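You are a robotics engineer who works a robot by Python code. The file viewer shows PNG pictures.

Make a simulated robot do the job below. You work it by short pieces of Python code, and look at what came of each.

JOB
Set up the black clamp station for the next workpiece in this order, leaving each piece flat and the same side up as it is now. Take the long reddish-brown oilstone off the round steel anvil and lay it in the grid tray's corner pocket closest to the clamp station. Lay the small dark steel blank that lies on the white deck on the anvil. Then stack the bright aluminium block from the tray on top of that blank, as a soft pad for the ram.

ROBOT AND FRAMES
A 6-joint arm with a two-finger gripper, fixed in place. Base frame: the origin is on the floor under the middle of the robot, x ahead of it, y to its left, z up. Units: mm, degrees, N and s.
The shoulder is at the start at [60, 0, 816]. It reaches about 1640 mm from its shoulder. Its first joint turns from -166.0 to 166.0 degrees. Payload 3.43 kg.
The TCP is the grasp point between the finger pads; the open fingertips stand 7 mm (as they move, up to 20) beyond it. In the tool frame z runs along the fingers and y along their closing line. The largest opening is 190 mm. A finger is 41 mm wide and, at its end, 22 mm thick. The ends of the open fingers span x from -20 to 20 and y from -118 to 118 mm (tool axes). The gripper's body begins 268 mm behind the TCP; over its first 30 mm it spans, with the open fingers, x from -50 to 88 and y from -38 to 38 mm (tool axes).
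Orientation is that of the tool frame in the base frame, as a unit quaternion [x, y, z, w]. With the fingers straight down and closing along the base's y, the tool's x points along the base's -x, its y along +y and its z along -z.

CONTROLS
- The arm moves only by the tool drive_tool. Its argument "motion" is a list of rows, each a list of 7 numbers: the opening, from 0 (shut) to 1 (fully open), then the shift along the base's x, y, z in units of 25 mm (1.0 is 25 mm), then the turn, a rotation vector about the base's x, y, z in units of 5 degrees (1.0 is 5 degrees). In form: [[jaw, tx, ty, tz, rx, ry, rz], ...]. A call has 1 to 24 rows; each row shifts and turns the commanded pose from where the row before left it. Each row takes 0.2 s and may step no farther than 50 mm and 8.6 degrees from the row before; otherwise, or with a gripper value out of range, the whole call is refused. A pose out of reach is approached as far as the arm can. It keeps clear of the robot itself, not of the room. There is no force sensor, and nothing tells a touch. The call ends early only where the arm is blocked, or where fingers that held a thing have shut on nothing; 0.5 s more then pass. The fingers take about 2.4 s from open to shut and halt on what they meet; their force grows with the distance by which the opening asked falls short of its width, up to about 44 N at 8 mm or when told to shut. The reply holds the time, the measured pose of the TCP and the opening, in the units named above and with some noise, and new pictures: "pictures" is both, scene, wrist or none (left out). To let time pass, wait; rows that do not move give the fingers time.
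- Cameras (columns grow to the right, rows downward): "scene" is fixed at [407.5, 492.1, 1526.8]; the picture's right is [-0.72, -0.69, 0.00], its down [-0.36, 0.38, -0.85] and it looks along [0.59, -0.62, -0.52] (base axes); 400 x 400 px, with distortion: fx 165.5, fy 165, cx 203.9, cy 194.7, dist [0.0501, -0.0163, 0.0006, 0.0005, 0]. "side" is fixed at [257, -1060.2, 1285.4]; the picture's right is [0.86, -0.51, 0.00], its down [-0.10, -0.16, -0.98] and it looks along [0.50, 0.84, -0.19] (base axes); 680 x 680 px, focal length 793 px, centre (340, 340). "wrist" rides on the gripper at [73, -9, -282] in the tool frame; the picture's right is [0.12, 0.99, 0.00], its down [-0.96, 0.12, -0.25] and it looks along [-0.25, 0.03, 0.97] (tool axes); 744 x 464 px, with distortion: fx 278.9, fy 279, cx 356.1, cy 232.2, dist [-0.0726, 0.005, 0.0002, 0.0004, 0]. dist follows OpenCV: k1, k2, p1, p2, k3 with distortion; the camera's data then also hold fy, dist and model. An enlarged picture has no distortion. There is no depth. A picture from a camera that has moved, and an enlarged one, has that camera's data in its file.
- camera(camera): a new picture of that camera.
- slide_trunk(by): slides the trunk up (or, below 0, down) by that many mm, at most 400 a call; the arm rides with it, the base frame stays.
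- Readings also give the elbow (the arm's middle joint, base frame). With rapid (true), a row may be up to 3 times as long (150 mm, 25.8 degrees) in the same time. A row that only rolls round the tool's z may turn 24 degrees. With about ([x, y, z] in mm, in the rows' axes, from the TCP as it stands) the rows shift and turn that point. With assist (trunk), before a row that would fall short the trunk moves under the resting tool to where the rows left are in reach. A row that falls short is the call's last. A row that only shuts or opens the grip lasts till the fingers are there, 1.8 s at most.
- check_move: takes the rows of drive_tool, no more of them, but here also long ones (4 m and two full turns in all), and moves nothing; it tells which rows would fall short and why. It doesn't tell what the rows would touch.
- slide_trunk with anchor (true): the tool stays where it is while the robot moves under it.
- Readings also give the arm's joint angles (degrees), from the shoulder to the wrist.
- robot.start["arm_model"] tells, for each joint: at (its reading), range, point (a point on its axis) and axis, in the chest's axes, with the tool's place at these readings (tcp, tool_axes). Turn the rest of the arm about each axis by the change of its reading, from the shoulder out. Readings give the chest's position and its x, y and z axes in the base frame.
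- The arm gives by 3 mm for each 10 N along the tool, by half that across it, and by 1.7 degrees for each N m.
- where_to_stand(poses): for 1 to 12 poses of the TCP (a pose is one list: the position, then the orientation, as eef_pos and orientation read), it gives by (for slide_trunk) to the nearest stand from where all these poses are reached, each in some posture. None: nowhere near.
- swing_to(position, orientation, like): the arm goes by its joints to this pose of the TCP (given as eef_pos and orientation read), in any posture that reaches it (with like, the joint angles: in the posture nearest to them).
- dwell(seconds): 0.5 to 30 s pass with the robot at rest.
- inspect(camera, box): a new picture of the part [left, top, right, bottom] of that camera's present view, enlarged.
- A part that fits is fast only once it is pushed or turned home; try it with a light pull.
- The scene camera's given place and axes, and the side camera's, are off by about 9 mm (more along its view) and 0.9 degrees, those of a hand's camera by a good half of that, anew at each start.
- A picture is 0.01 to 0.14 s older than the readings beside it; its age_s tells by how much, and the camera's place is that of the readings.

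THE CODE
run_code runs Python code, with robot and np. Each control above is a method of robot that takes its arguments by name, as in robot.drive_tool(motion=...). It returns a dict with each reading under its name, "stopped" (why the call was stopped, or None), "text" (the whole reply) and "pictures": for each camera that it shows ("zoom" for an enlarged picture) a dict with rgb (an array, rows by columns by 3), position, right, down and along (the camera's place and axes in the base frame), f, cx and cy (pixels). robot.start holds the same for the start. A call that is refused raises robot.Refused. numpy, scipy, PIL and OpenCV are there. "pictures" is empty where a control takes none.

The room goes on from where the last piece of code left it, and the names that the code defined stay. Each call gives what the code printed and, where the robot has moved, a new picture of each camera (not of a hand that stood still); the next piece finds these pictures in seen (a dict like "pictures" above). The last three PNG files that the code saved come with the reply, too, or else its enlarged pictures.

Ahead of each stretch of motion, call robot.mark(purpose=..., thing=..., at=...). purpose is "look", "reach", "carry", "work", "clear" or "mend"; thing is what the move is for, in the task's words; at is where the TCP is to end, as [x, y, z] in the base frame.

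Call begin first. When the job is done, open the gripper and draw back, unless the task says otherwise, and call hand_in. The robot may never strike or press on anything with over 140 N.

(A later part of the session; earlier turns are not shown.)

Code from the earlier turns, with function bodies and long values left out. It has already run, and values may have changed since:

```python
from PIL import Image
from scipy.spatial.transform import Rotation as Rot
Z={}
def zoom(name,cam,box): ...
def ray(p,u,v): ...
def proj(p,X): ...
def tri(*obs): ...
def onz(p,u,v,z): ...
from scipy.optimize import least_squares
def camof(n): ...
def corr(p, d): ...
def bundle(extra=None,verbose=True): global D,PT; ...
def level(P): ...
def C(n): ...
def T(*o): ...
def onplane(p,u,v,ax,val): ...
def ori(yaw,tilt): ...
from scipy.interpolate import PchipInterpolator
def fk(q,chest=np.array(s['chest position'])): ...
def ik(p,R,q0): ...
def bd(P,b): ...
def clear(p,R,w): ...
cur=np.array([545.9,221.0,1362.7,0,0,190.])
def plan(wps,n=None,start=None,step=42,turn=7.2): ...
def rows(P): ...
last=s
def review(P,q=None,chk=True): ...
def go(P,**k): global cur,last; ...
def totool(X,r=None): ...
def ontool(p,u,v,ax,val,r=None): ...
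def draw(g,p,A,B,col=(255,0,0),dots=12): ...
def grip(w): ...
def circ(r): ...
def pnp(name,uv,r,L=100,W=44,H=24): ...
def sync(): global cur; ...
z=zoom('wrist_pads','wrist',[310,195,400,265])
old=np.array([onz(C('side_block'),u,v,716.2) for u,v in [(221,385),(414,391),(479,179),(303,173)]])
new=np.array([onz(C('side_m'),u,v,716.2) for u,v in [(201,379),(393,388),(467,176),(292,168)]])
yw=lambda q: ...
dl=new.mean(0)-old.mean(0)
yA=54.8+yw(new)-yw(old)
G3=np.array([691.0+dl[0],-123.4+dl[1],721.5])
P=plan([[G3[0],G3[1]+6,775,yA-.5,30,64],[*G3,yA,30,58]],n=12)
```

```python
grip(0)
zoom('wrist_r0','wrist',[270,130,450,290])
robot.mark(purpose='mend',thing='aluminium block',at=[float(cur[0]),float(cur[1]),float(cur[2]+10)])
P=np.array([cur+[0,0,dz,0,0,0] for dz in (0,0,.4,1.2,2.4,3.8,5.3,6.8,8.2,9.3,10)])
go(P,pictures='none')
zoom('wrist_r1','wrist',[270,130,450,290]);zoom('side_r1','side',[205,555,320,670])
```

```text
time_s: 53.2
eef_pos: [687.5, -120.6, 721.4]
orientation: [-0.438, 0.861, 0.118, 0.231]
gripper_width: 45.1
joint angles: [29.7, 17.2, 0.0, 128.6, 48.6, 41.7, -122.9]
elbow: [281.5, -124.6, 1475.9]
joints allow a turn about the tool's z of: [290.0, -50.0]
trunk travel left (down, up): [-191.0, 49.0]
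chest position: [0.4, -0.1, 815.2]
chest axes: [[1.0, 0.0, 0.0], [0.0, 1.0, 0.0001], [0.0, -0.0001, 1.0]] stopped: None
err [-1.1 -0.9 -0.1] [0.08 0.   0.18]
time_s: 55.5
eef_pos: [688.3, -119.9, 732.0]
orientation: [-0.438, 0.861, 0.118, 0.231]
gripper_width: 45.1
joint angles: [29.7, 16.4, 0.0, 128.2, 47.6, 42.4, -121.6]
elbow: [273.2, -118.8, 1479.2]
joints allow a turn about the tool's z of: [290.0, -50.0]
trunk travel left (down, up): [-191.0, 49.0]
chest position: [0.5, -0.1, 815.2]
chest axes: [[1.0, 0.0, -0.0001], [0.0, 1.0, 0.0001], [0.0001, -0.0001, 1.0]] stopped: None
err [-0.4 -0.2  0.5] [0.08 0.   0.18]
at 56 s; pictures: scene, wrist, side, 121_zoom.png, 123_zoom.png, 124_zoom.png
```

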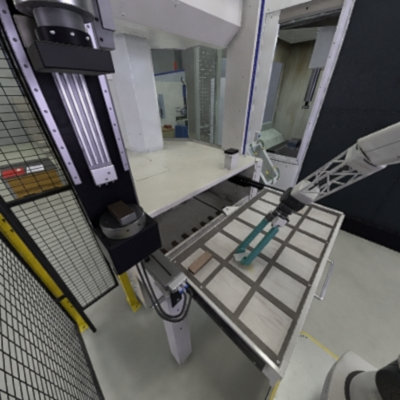

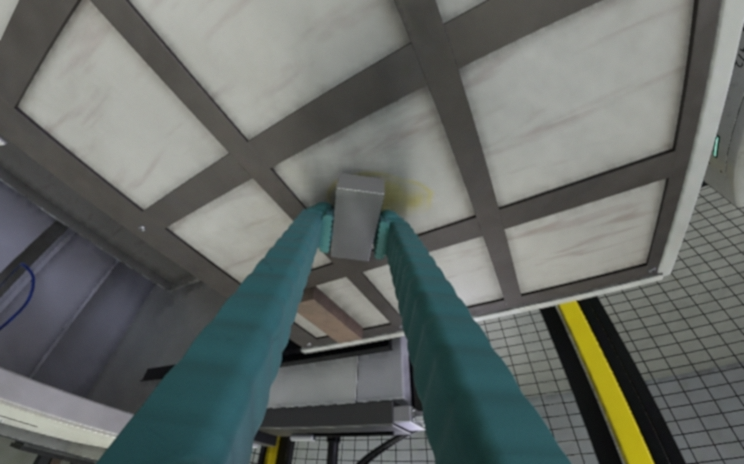

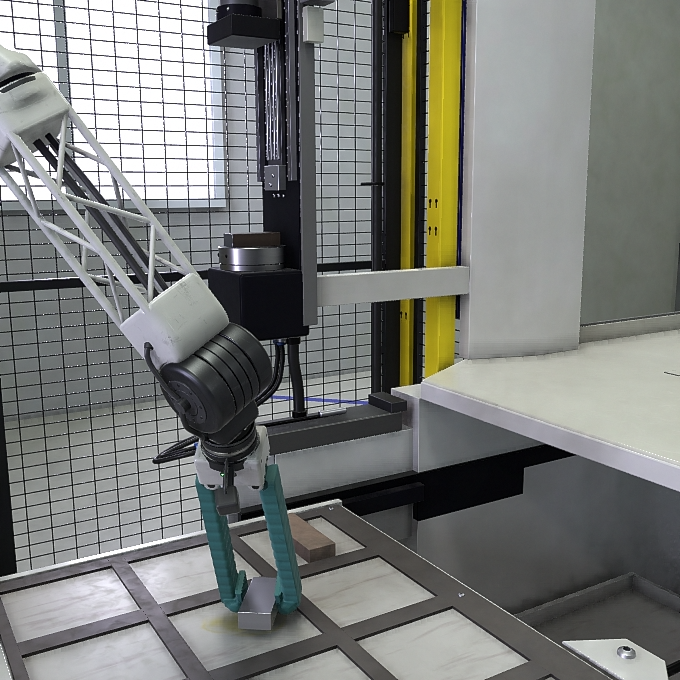

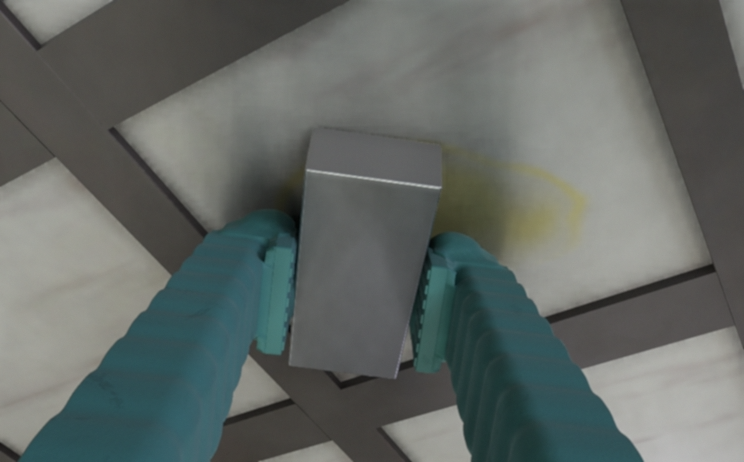

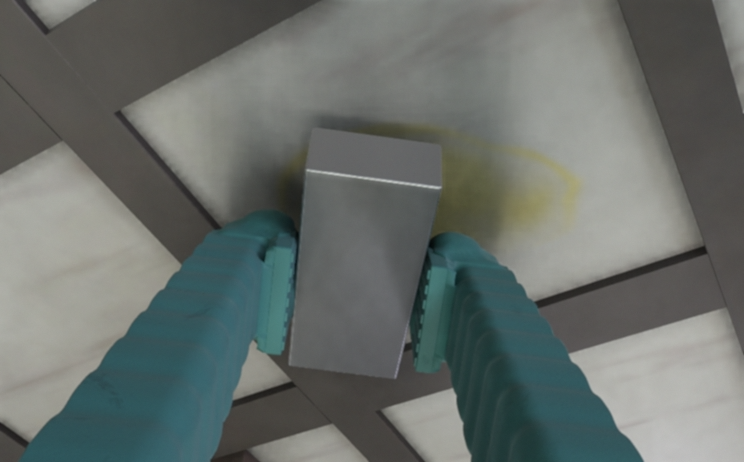

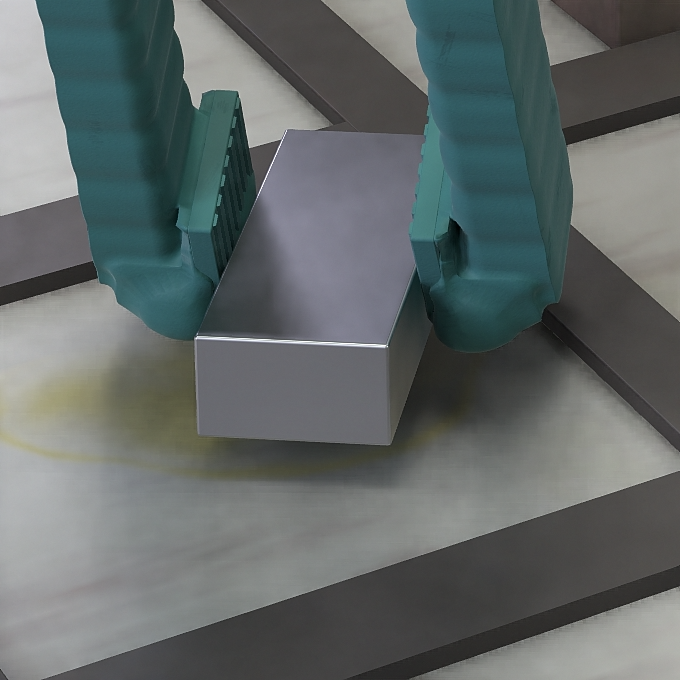

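```python
W=np.array([cur,[690,-106,800,52,30,0],[718,65,1055,29,30,0],[768,240,1236,8,30,0],[840,335,1264,1,30,0],[902,355,1250,0,29.8,0]])
S=np.r_[0,np.cumsum(np.linalg.norm(np.diff(W[:,:3],axis=0),axis=1))];F=PchipInterpolator(S,W);print(S)
def part(s0,s1,n=24,ramp=7):
    i=np.arange(n)+.5;v=np.sin(np.pi/2*np.minimum(1,np.minimum(i,n-i)/ramp))**1.5
    return F(s0+np.r_[0,np.cumsum(v)]/v.sum()*(s1-s0))
def edge(z):
    g=z['rgb'].astype(float).mean(2);o=[]
    for u in (325,420):
        c=g[150:205,u-4:u+5].mean(1);o.append(150+int(np.argmax(np.abs(np.gradient(c)))))
    return o
robot.mark(purpose='carry',thing='aluminium block',at=[905.5,355.5,1232.])
P=part(0,150,22);print(np.linalg.norm(np.diff(P[:,:3],axis=0),axis=1).round(1))
go(P,pictures='none')
print(edge(Z['wrist_r1']),edge(zoom('wrist_r2','wrist',[270,130,450,290])))
```

```text
[  0.          69.86471302 378.16651321 634.84919669 757.29510311 823.92842811]
[0.4 1.8 3.8 5.8 7.5 8.9 9.5 9.5 9.4 9.2 9.1 9.1 9.1 9.1 9.2 9.2 8.5 7.3 5.6 3.7 1.8 0.4]
time_s: 60.0
eef_pos: [692.8, -76.4, 869.8]
orientation: [-0.392, 0.883, 0.104, 0.238]
gripper_width: 45.1
joint angles: [25.0, 5.5, 0.0, 123.5, 39.6, 48.7, -99.1]
elbow: [165.3, -50.1, 1515.5]
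joints allow a turn about the tool's z of: [270.0, -70.0]
trunk travel left (down, up): [-191.0, 49.0]
chest position: [0.4, 0.0, 815.2]
chest axes: [[1.0, 0.0, 0.0], [0.0, 1.0, -0.0001], [0.0, 0.0001, 1.0]] stopped: None
err [-1.2 -1.1 -1.3] [-0.04 -0.19 -0.02]
[171, 186] [171, 186]
at 60 s; pictures: scene, wrist, side, 127_zoom.png
```

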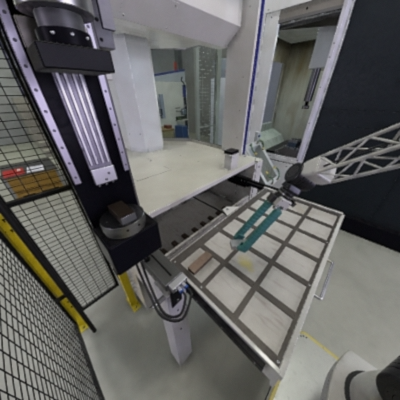

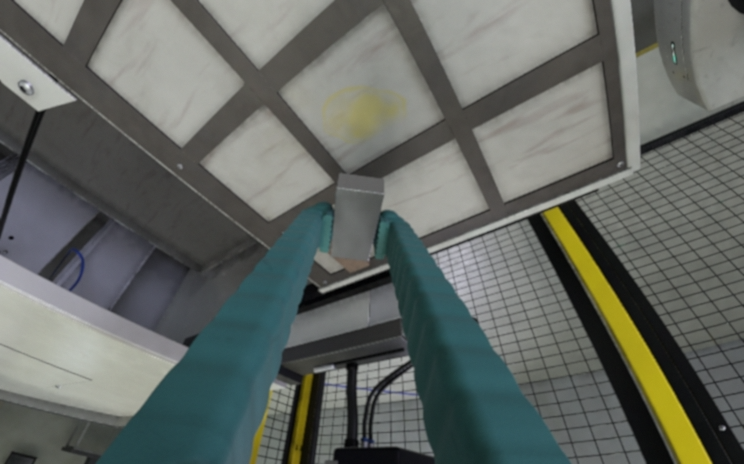

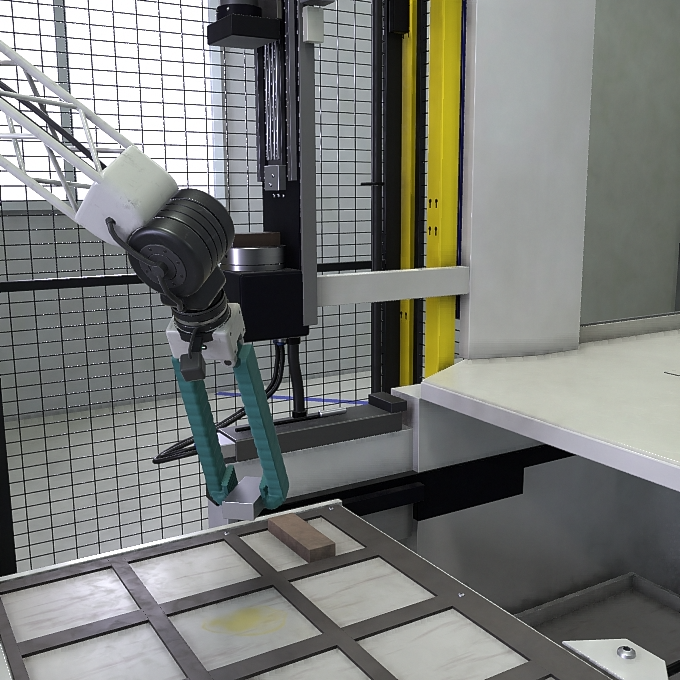

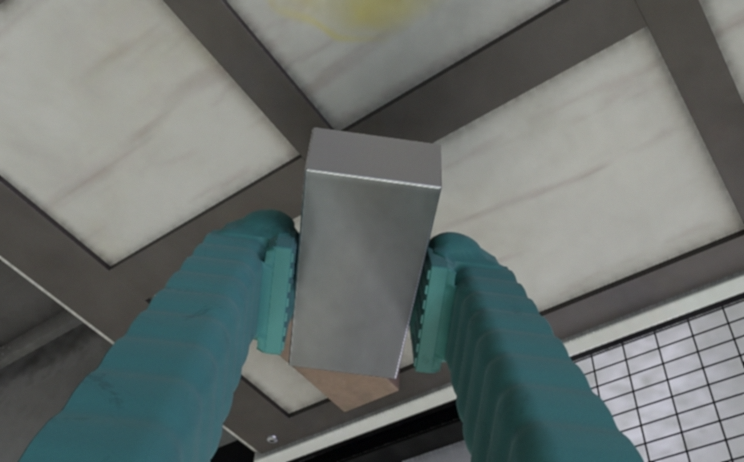

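```python
for a,b in ((150,375),(375,605),(605,S[-1])):
    go(part(a,b),pictures='none')
    e=edge(zoom('wrist_h3','wrist',[270,130,450,290]));print(e)
    if last['stopped'] or last['gripper_width']<44 or abs(e[0]-171)>5 or abs(e[1]-186)>5: print('HALT',b);break
zoom('side_h3','side',[195,180,310,295]);zoom('scene_h3','scene',[88,175,158,245])
```

```text
time_s: 65.1
eef_pos: [718.2, 62.5, 1054.4]
orientation: [-0.246, 0.933, 0.069, 0.252]
gripper_width: 45.1
joint angles: [5.1, -5.8, 0.0, 113.9, 22.7, 48.6, -46.2]
elbow: [35.9, 1.7, 1523.7]
joints allow a turn about the tool's z of: [210.0, -120.0]
trunk travel left (down, up): [-191.0, 49.0]
chest position: [0.5, -0.1, 815.2]
chest axes: [[1.0, 0.0, -0.0001], [0.0, 1.0, 0.0], [0.0001, 0.0, 1.0]] stopped: None
err [ 0.6 -0.6  1.8] [ 0.39 -0.13  0.37]
[170, 183]
time_s: 70.5
eef_pos: [758.3, 218.5, 1223.5]
orientation: [-0.085, 0.962, 0.021, 0.258]
gripper_width: 45.1
joint angles: [-20.4, -2.5, 0.0, 91.2, -6.0, 61.9, 11.7]
elbow: [73.6, 4.9, 1525.7]
joints allow a turn about the tool's z of: [160.0, -180.0]
trunk travel left (down, up): [-191.0, 49.0]
chest position: [0.5, 0.0, 815.2]
chest axes: [[1.0, 0.0, -0.0001], [0.0, 1.0, -0.0001], [0.0001, 0.0001, 1.0]] stopped: None
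err [-1.   0.2 -0.5] [-0.19 -0.04 -0.04]
[170, 182]
time_s: 75.6
eef_pos: [899.9, 354.6, 1250.0]
orientation: [-0.001, 0.966, -0.001, 0.259]
gripper_width: 45.1
joint angles: [-29.3, 14.7, 0.0, 66.9, -15.1, 72.2, 30.5]
elbow: [256.6, 112.5, 1489.9]
joints allow a turn about the tool's z of: [140.0, -200.0]
trunk travel left (down, up): [-191.0, 49.0]
chest position: [0.5, 0.1, 815.2]
chest axes: [[1.0, 0.0, -0.0001], [0.0, 1.0, -0.0002], [0.0001, 0.0002, 1.0]] stopped: None
err [-2.1 -0.4  0. ] [-0.14 -0.22  0.08]
[173, 185]
at 76 s; pictures: scene, wrist, side, 134_zoom.png, 135_zoom.png, 136_zoom.png
```

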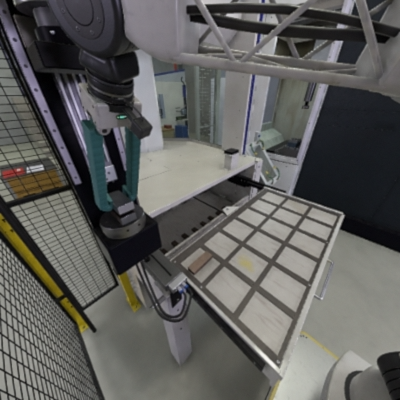

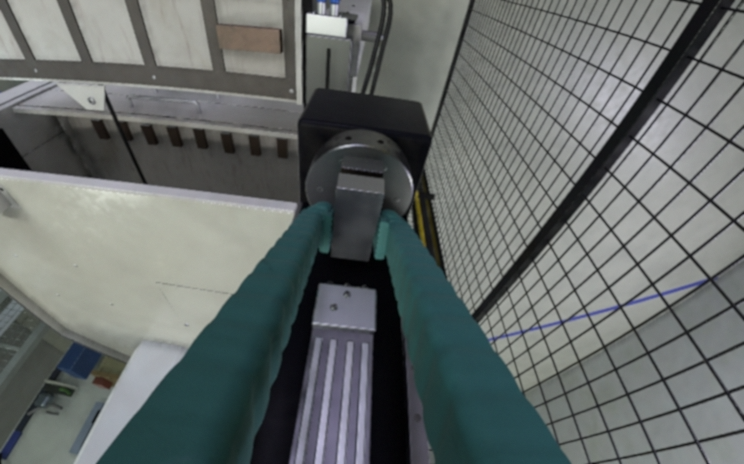

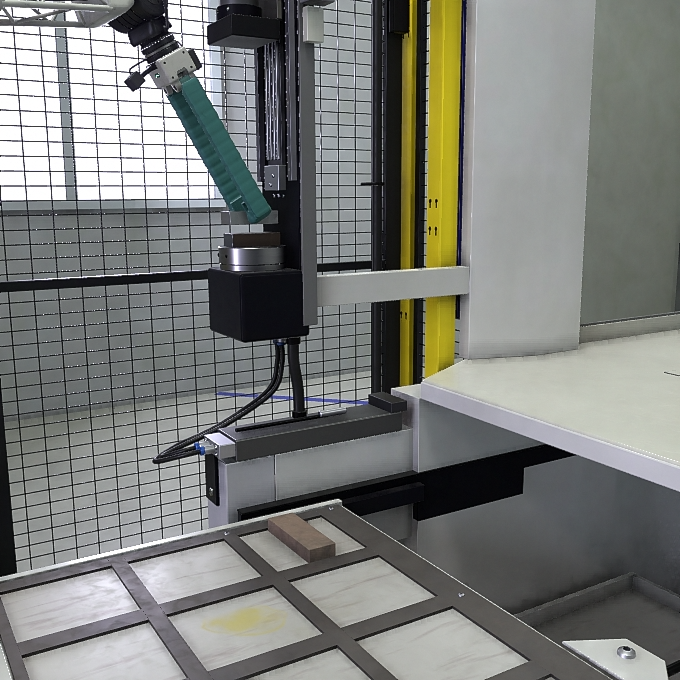

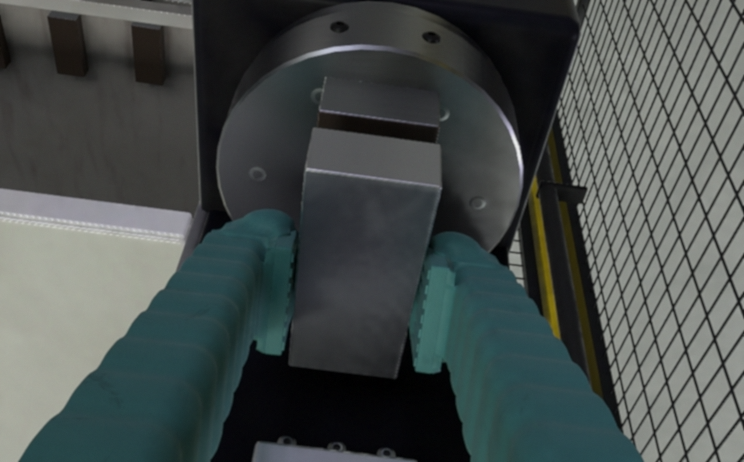

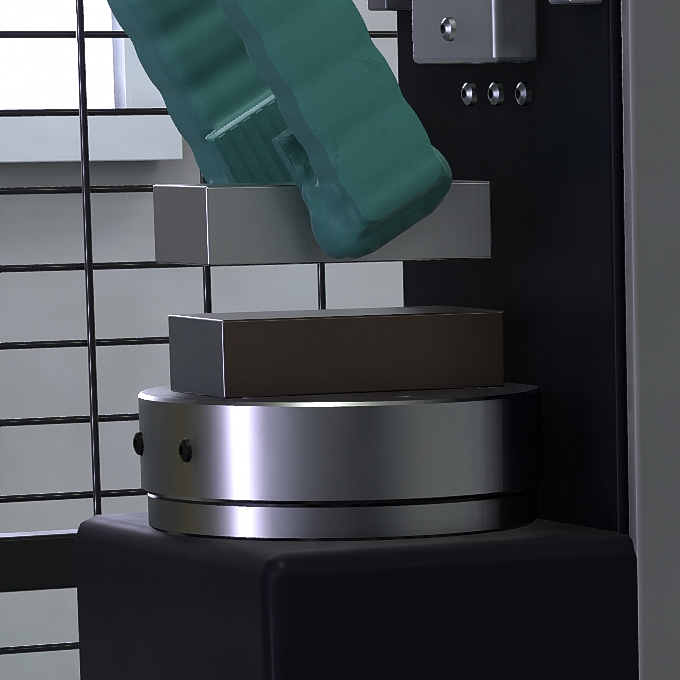

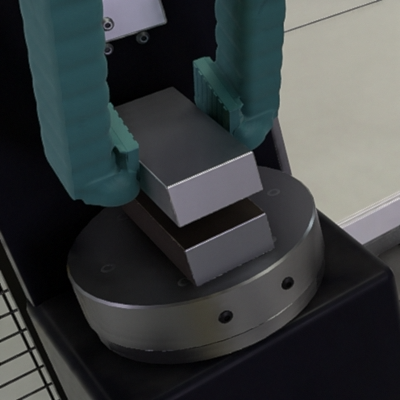

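```python
U={k:T(('side_h3',*a),('scene_h3',*b))[0] for k,a,b in [('a',(153,185),(168,187)),('b',(206,186),(253,151)),('c',(489,181),(173,86)),('ab',(156,261),(178,227)),('bb',(209,264),(263,189))]}
L={k:T(('side_h3',*a),('scene_h2' if k=='c' else 'scene_h3',*b))[0] for k,a,b in [('a',(168,316),(186,249)),('b',(222,320),(266,212)),('c',(503,311),(187,145)),('ab',(171,390),(196,287)),('bb',(225,397),(274,248))]}
print(U,L,{k:(L[k]-U[k]).round(1) for k in U},sep='\n')
print('gap',U['ab'][2]-L['a'][2],U['bb'][2]-L['b'][2])
```

```text
{'a': array([ 844.5,  378.8, 1246.3]), 'b': array([ 844.5,  334.9, 1246.6]), 'c': array([ 944. ,  334.8, 1246.4]), 'ab': array([ 845.1,  380.1, 1221.9]), 'bb': array([ 844.6,  335. , 1222.2])}
{'a': array([ 848.5,  379.1, 1204.4]), 'b': array([ 848.7,  335.2, 1204.6]), 'c': array([ 948.5,  335.9, 1204. ]), 'ab': array([ 848.8,  380.3, 1179.9]), 'bb': array([ 849.1,  336.1, 1179.9])}
{'a': array([  4. ,   0.3, -41.9]), 'b': array([  4.2,   0.3, -42. ]), 'c': array([  4.5,   1.1, -42.4]), 'ab': array([  3.7,   0.2, -42. ]), 'bb': array([  4.5,   1.1, -42.3])}
gap 17.5 17.600000000000136
at 76 s; pictures: none, as the robot has not moved
```

```python
D3=np.array([904.6,355.1,1231.6])
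robot.mark(purpose='carry',thing='aluminium block',at=[float(a) for a in D3])
go(plan([[904.4,355.1,1239,0,29.8,0],[*D3,0,29.8,0]],n=9),pictures='none')
zoom('wrist_d3','wrist',[270,130,450,290]);zoom('side_d3','side',[195,180,310,295]);zoom('scene_d3','scene',[88,175,158,245])
```

```text
time_s: 77.8
eef_pos: [904.1, 354.5, 1233.9]
orientation: [0.0, 0.965, 0.0, 0.261]
gripper_width: 45.1
joint angles: [-29.1, 14.5, 0.0, 69.3, -15.0, 69.9, 30.9]
elbow: [251.6, 107.8, 1487.3]
joints allow a turn about the tool's z of: [140.0, -200.0]
trunk travel left (down, up): [-191.0, 49.0]
chest position: [0.4, 0.0, 815.3]
chest axes: [[1.0, 0.0, 0.0], [0.0, 1.0, -0.0001], [0.0, 0.0001, 1.0]] stopped: None
err [-0.5 -0.6  2.3] [ 0.   -0.47  0.  ]
at 78 s; pictures: scene, wrist, side, 139_zoom.png, 140_zoom.png, 141_zoom.png
```

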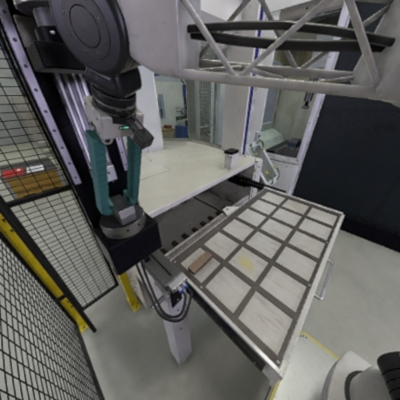

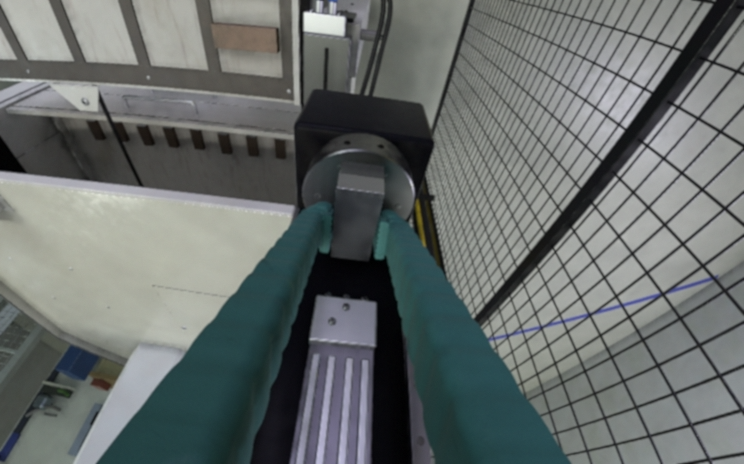

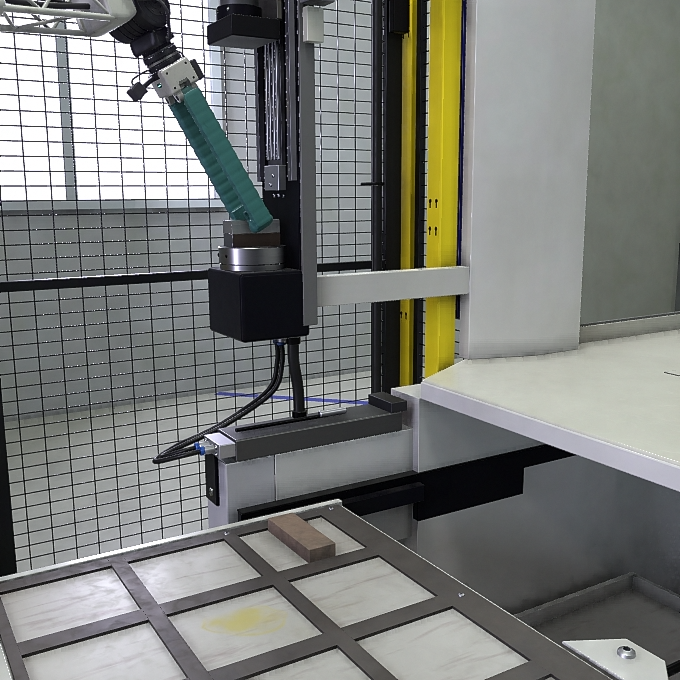

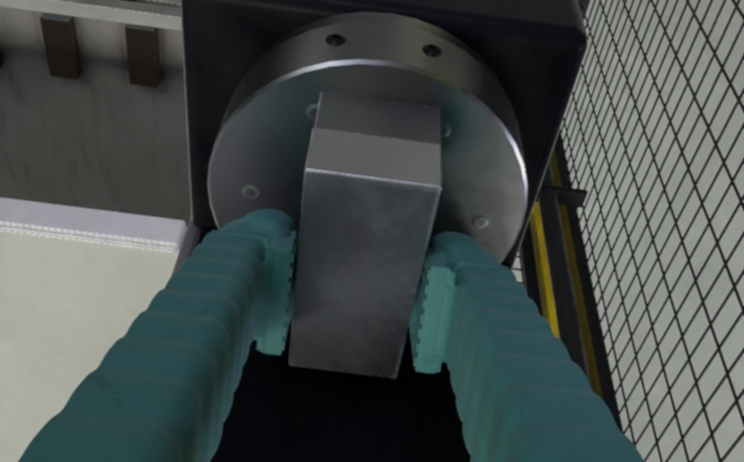

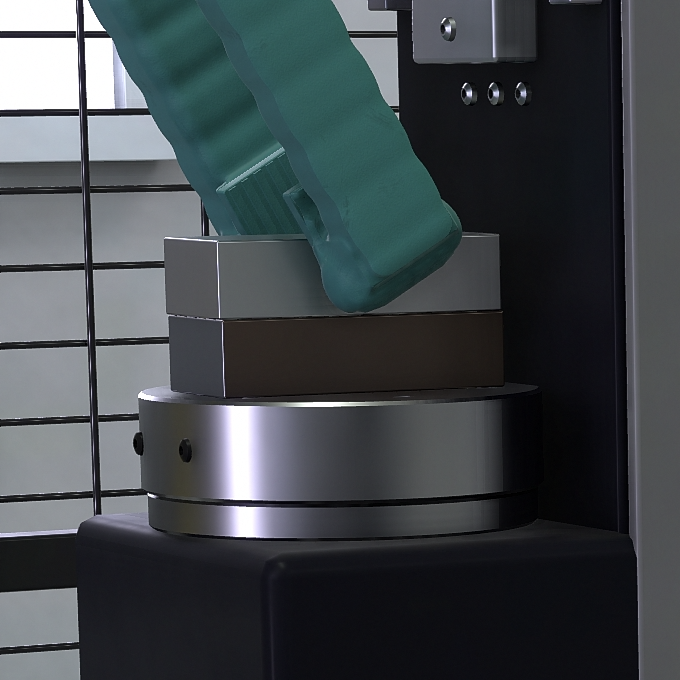

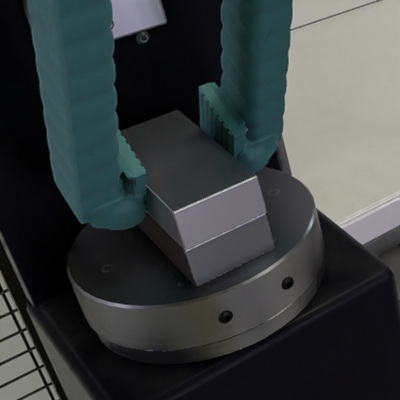

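```python
robot.mark(purpose='carry',thing='aluminium block',at=[905.0,355.1,1230.1])
go(np.array([cur,cur+[.2,0,-.8,0,0,0],cur+[.4,0,-1.5,0,0,0]]),pictures='none')
end=[725,320,1320,0,28,110]
robot.mark(purpose='clear',thing='aluminium block',at=[float(a) for a in end[:3]])
grip(76)
assert last['gripper_width']>70
P=plan([[868,355,1268,0,29.8,84],end],n=13)
review(P,chk=False)
go(P,pictures='none')
zoom('side_e','side',[195,180,310,295]);zoom('scene_e','scene',[88,175,158,245]);zoom('side_e2','side',[230,470,370,610])
```

```text
time_s: 78.2
eef_pos: [904.0, 354.5, 1233.9]
orientation: [0.001, 0.965, -0.001, 0.261]
gripper_width: 45.1
joint angles: [-29.1, 14.5, 0.0, 69.3, -15.1, 69.9, 31.0]
elbow: [251.6, 107.8, 1487.3]
joints allow a turn about the tool's z of: [140.0, -200.0]
trunk travel left (down, up): [-191.0, 49.0]
chest position: [0.4, 0.0, 815.3]
chest axes: [[1.0, -0.0001, 0.0001], [0.0001, 1.0, -0.0001], [-0.0001, 0.0001, 1.0]] stopped: None
err [-1.  -0.6  3.8] [-0.08 -0.47 -0.14]
time_s: 79.3
eef_pos: [904.9, 355.0, 1230.3]
orientation: [-0.001, 0.966, -0.001, 0.259]
gripper_width: 75.5
joint angles: [-29.1, 14.6, 0.0, 69.4, -15.0, 69.9, 30.9]
elbow: [252.2, 108.2, 1488.7]
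joints allow a turn about the tool's z of: [140.0, -200.0]
trunk travel left (down, up): [-191.0, 49.0]
chest position: [0.4, 0.0, 815.2]
chest axes: [[1.0, 0.0001, 0.0], [-0.0001, 1.0, -0.0002], [0.0, 0.0002, 1.0]] stopped: None
err [-0.1 -0.1  0.2] [-0.14 -0.22  0.08]
[ 903.  355. 1233.    0.   30.   77.] ('column', 33) [-29.  15.   0.  69. -15.  71.  31.]
[ 896.  355. 1241.    0.   30.   78.] ('column', 39) [-29.  14.   0.  68. -15.  71.  31.]
[ 885.  355. 1253.    0.   30.   80.] ('ram', 45) [-30.  14.   0.  68. -15.  73.  31.]
[ 869.  355. 1267.    0.   30.   84.] ('ram', 55) [-31.  13.   0.  68. -15.  74.  31.]
[ 852.  354. 1278.    0.   30.   87.] ('ram', 70) [-31.  12.   0.  68. -15.  75.  32.]
[ 833.  352. 1288.    0.   30.   91.] ('ram', 86) [-32.  10.   0.  68. -16.  76.  32.]
[ 814.  348. 1298.    0.   29.   94.] ('ram', 104) [-32.   9.   0.  69. -16.  77.  32.]
[ 794.  343. 1306.    0.   29.   98.] ('ram2', 116) [-33.   8.   0.  70. -16.  78.  33.]
[ 773.  336. 1312.    0.   29.  102.] ('ram2', 130) [-33.   6.   0.  71. -16.  79.  33.]
[ 752.  330. 1317.    0.   28.  105.] ('ram2', 146) [-34.   5.   0.  72. -16.  80.  33.]
[ 737.  324. 1319.    0.   28.  108.] ('ram2', 158) [-34.   4.   0.  73. -16.  80.  34.]
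[ 728.  321. 1320.    0.   28.  110.] ('ram2', 166) [-34.   3.   0.  73. -16.  80.  34.]
[ 725.  320. 1320.    0.   28.  110.] ('ram2', 168) [-34.   3.   0.  74. -16.  80.  34.]
13 rows; max step 22.97812804739424 0.3556133558738884
time_s: 82.4
eef_pos: [723.8, 320.6, 1320.8]
orientation: [-0.003, 0.97, -0.001, 0.244]
gripper_width: 108.1
joint angles: [-34.4, 2.5, 0.0, 74.1, -15.8, 79.9, 33.6]
elbow: [126.3, 43.6, 1521.1]
joints allow a turn about the tool's z of: [130.0, -200.0]
trunk travel left (down, up): [-191.0, 49.0]
chest position: [0.5, 0.1, 815.2]
chest axes: [[1.0, 0.0, -0.0001], [0.0, 1.0, -0.0002], [0.0001, 0.0002, 1.0]] stopped: None
err [-1.2  0.6  0.8] [-0.19 -0.24  0.31]
at 82 s; pictures: scene, wrist, side, 146_zoom.png, 147_zoom.png, 148_zoom.png
```

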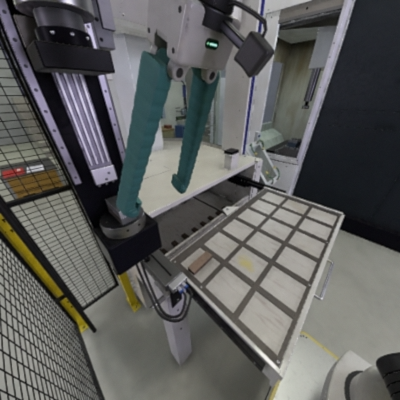

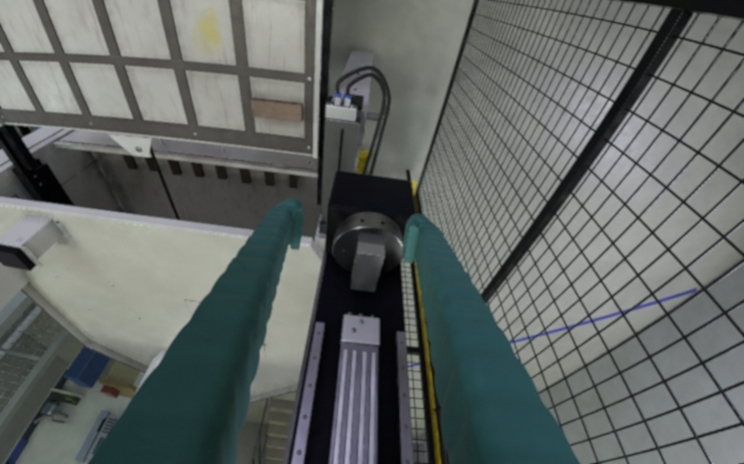

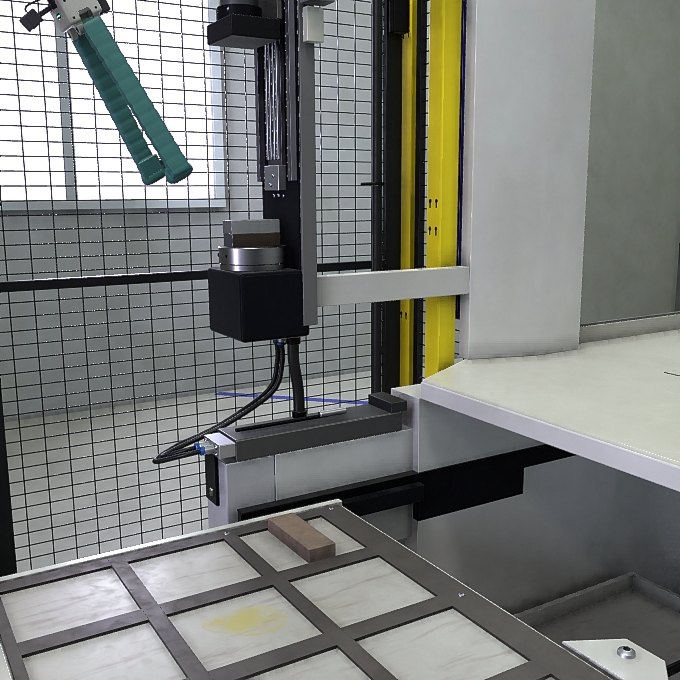

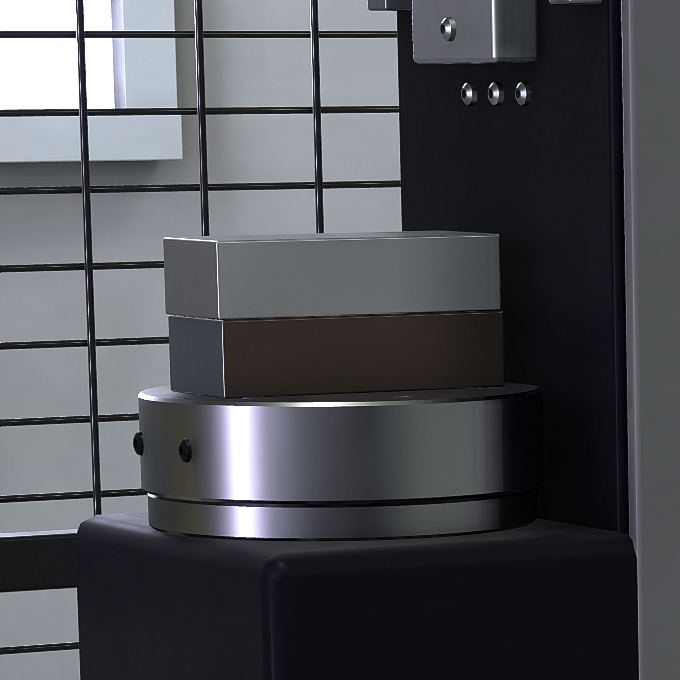

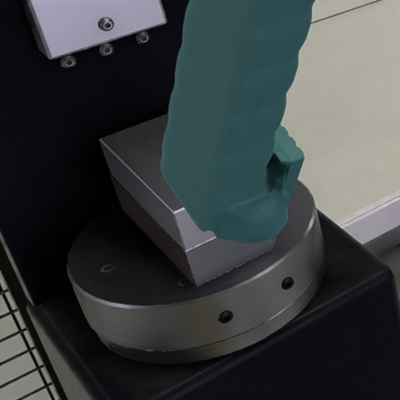

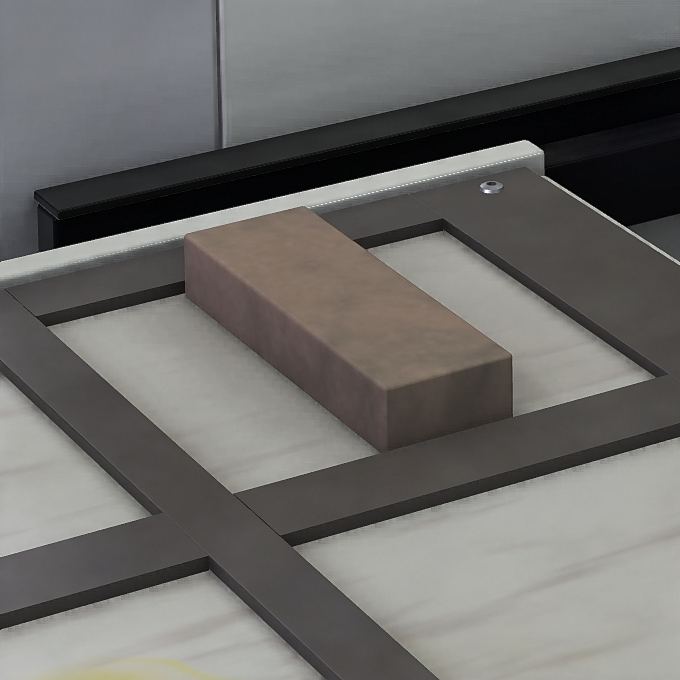

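Request:
hand_in()

```text
Handed in.
```

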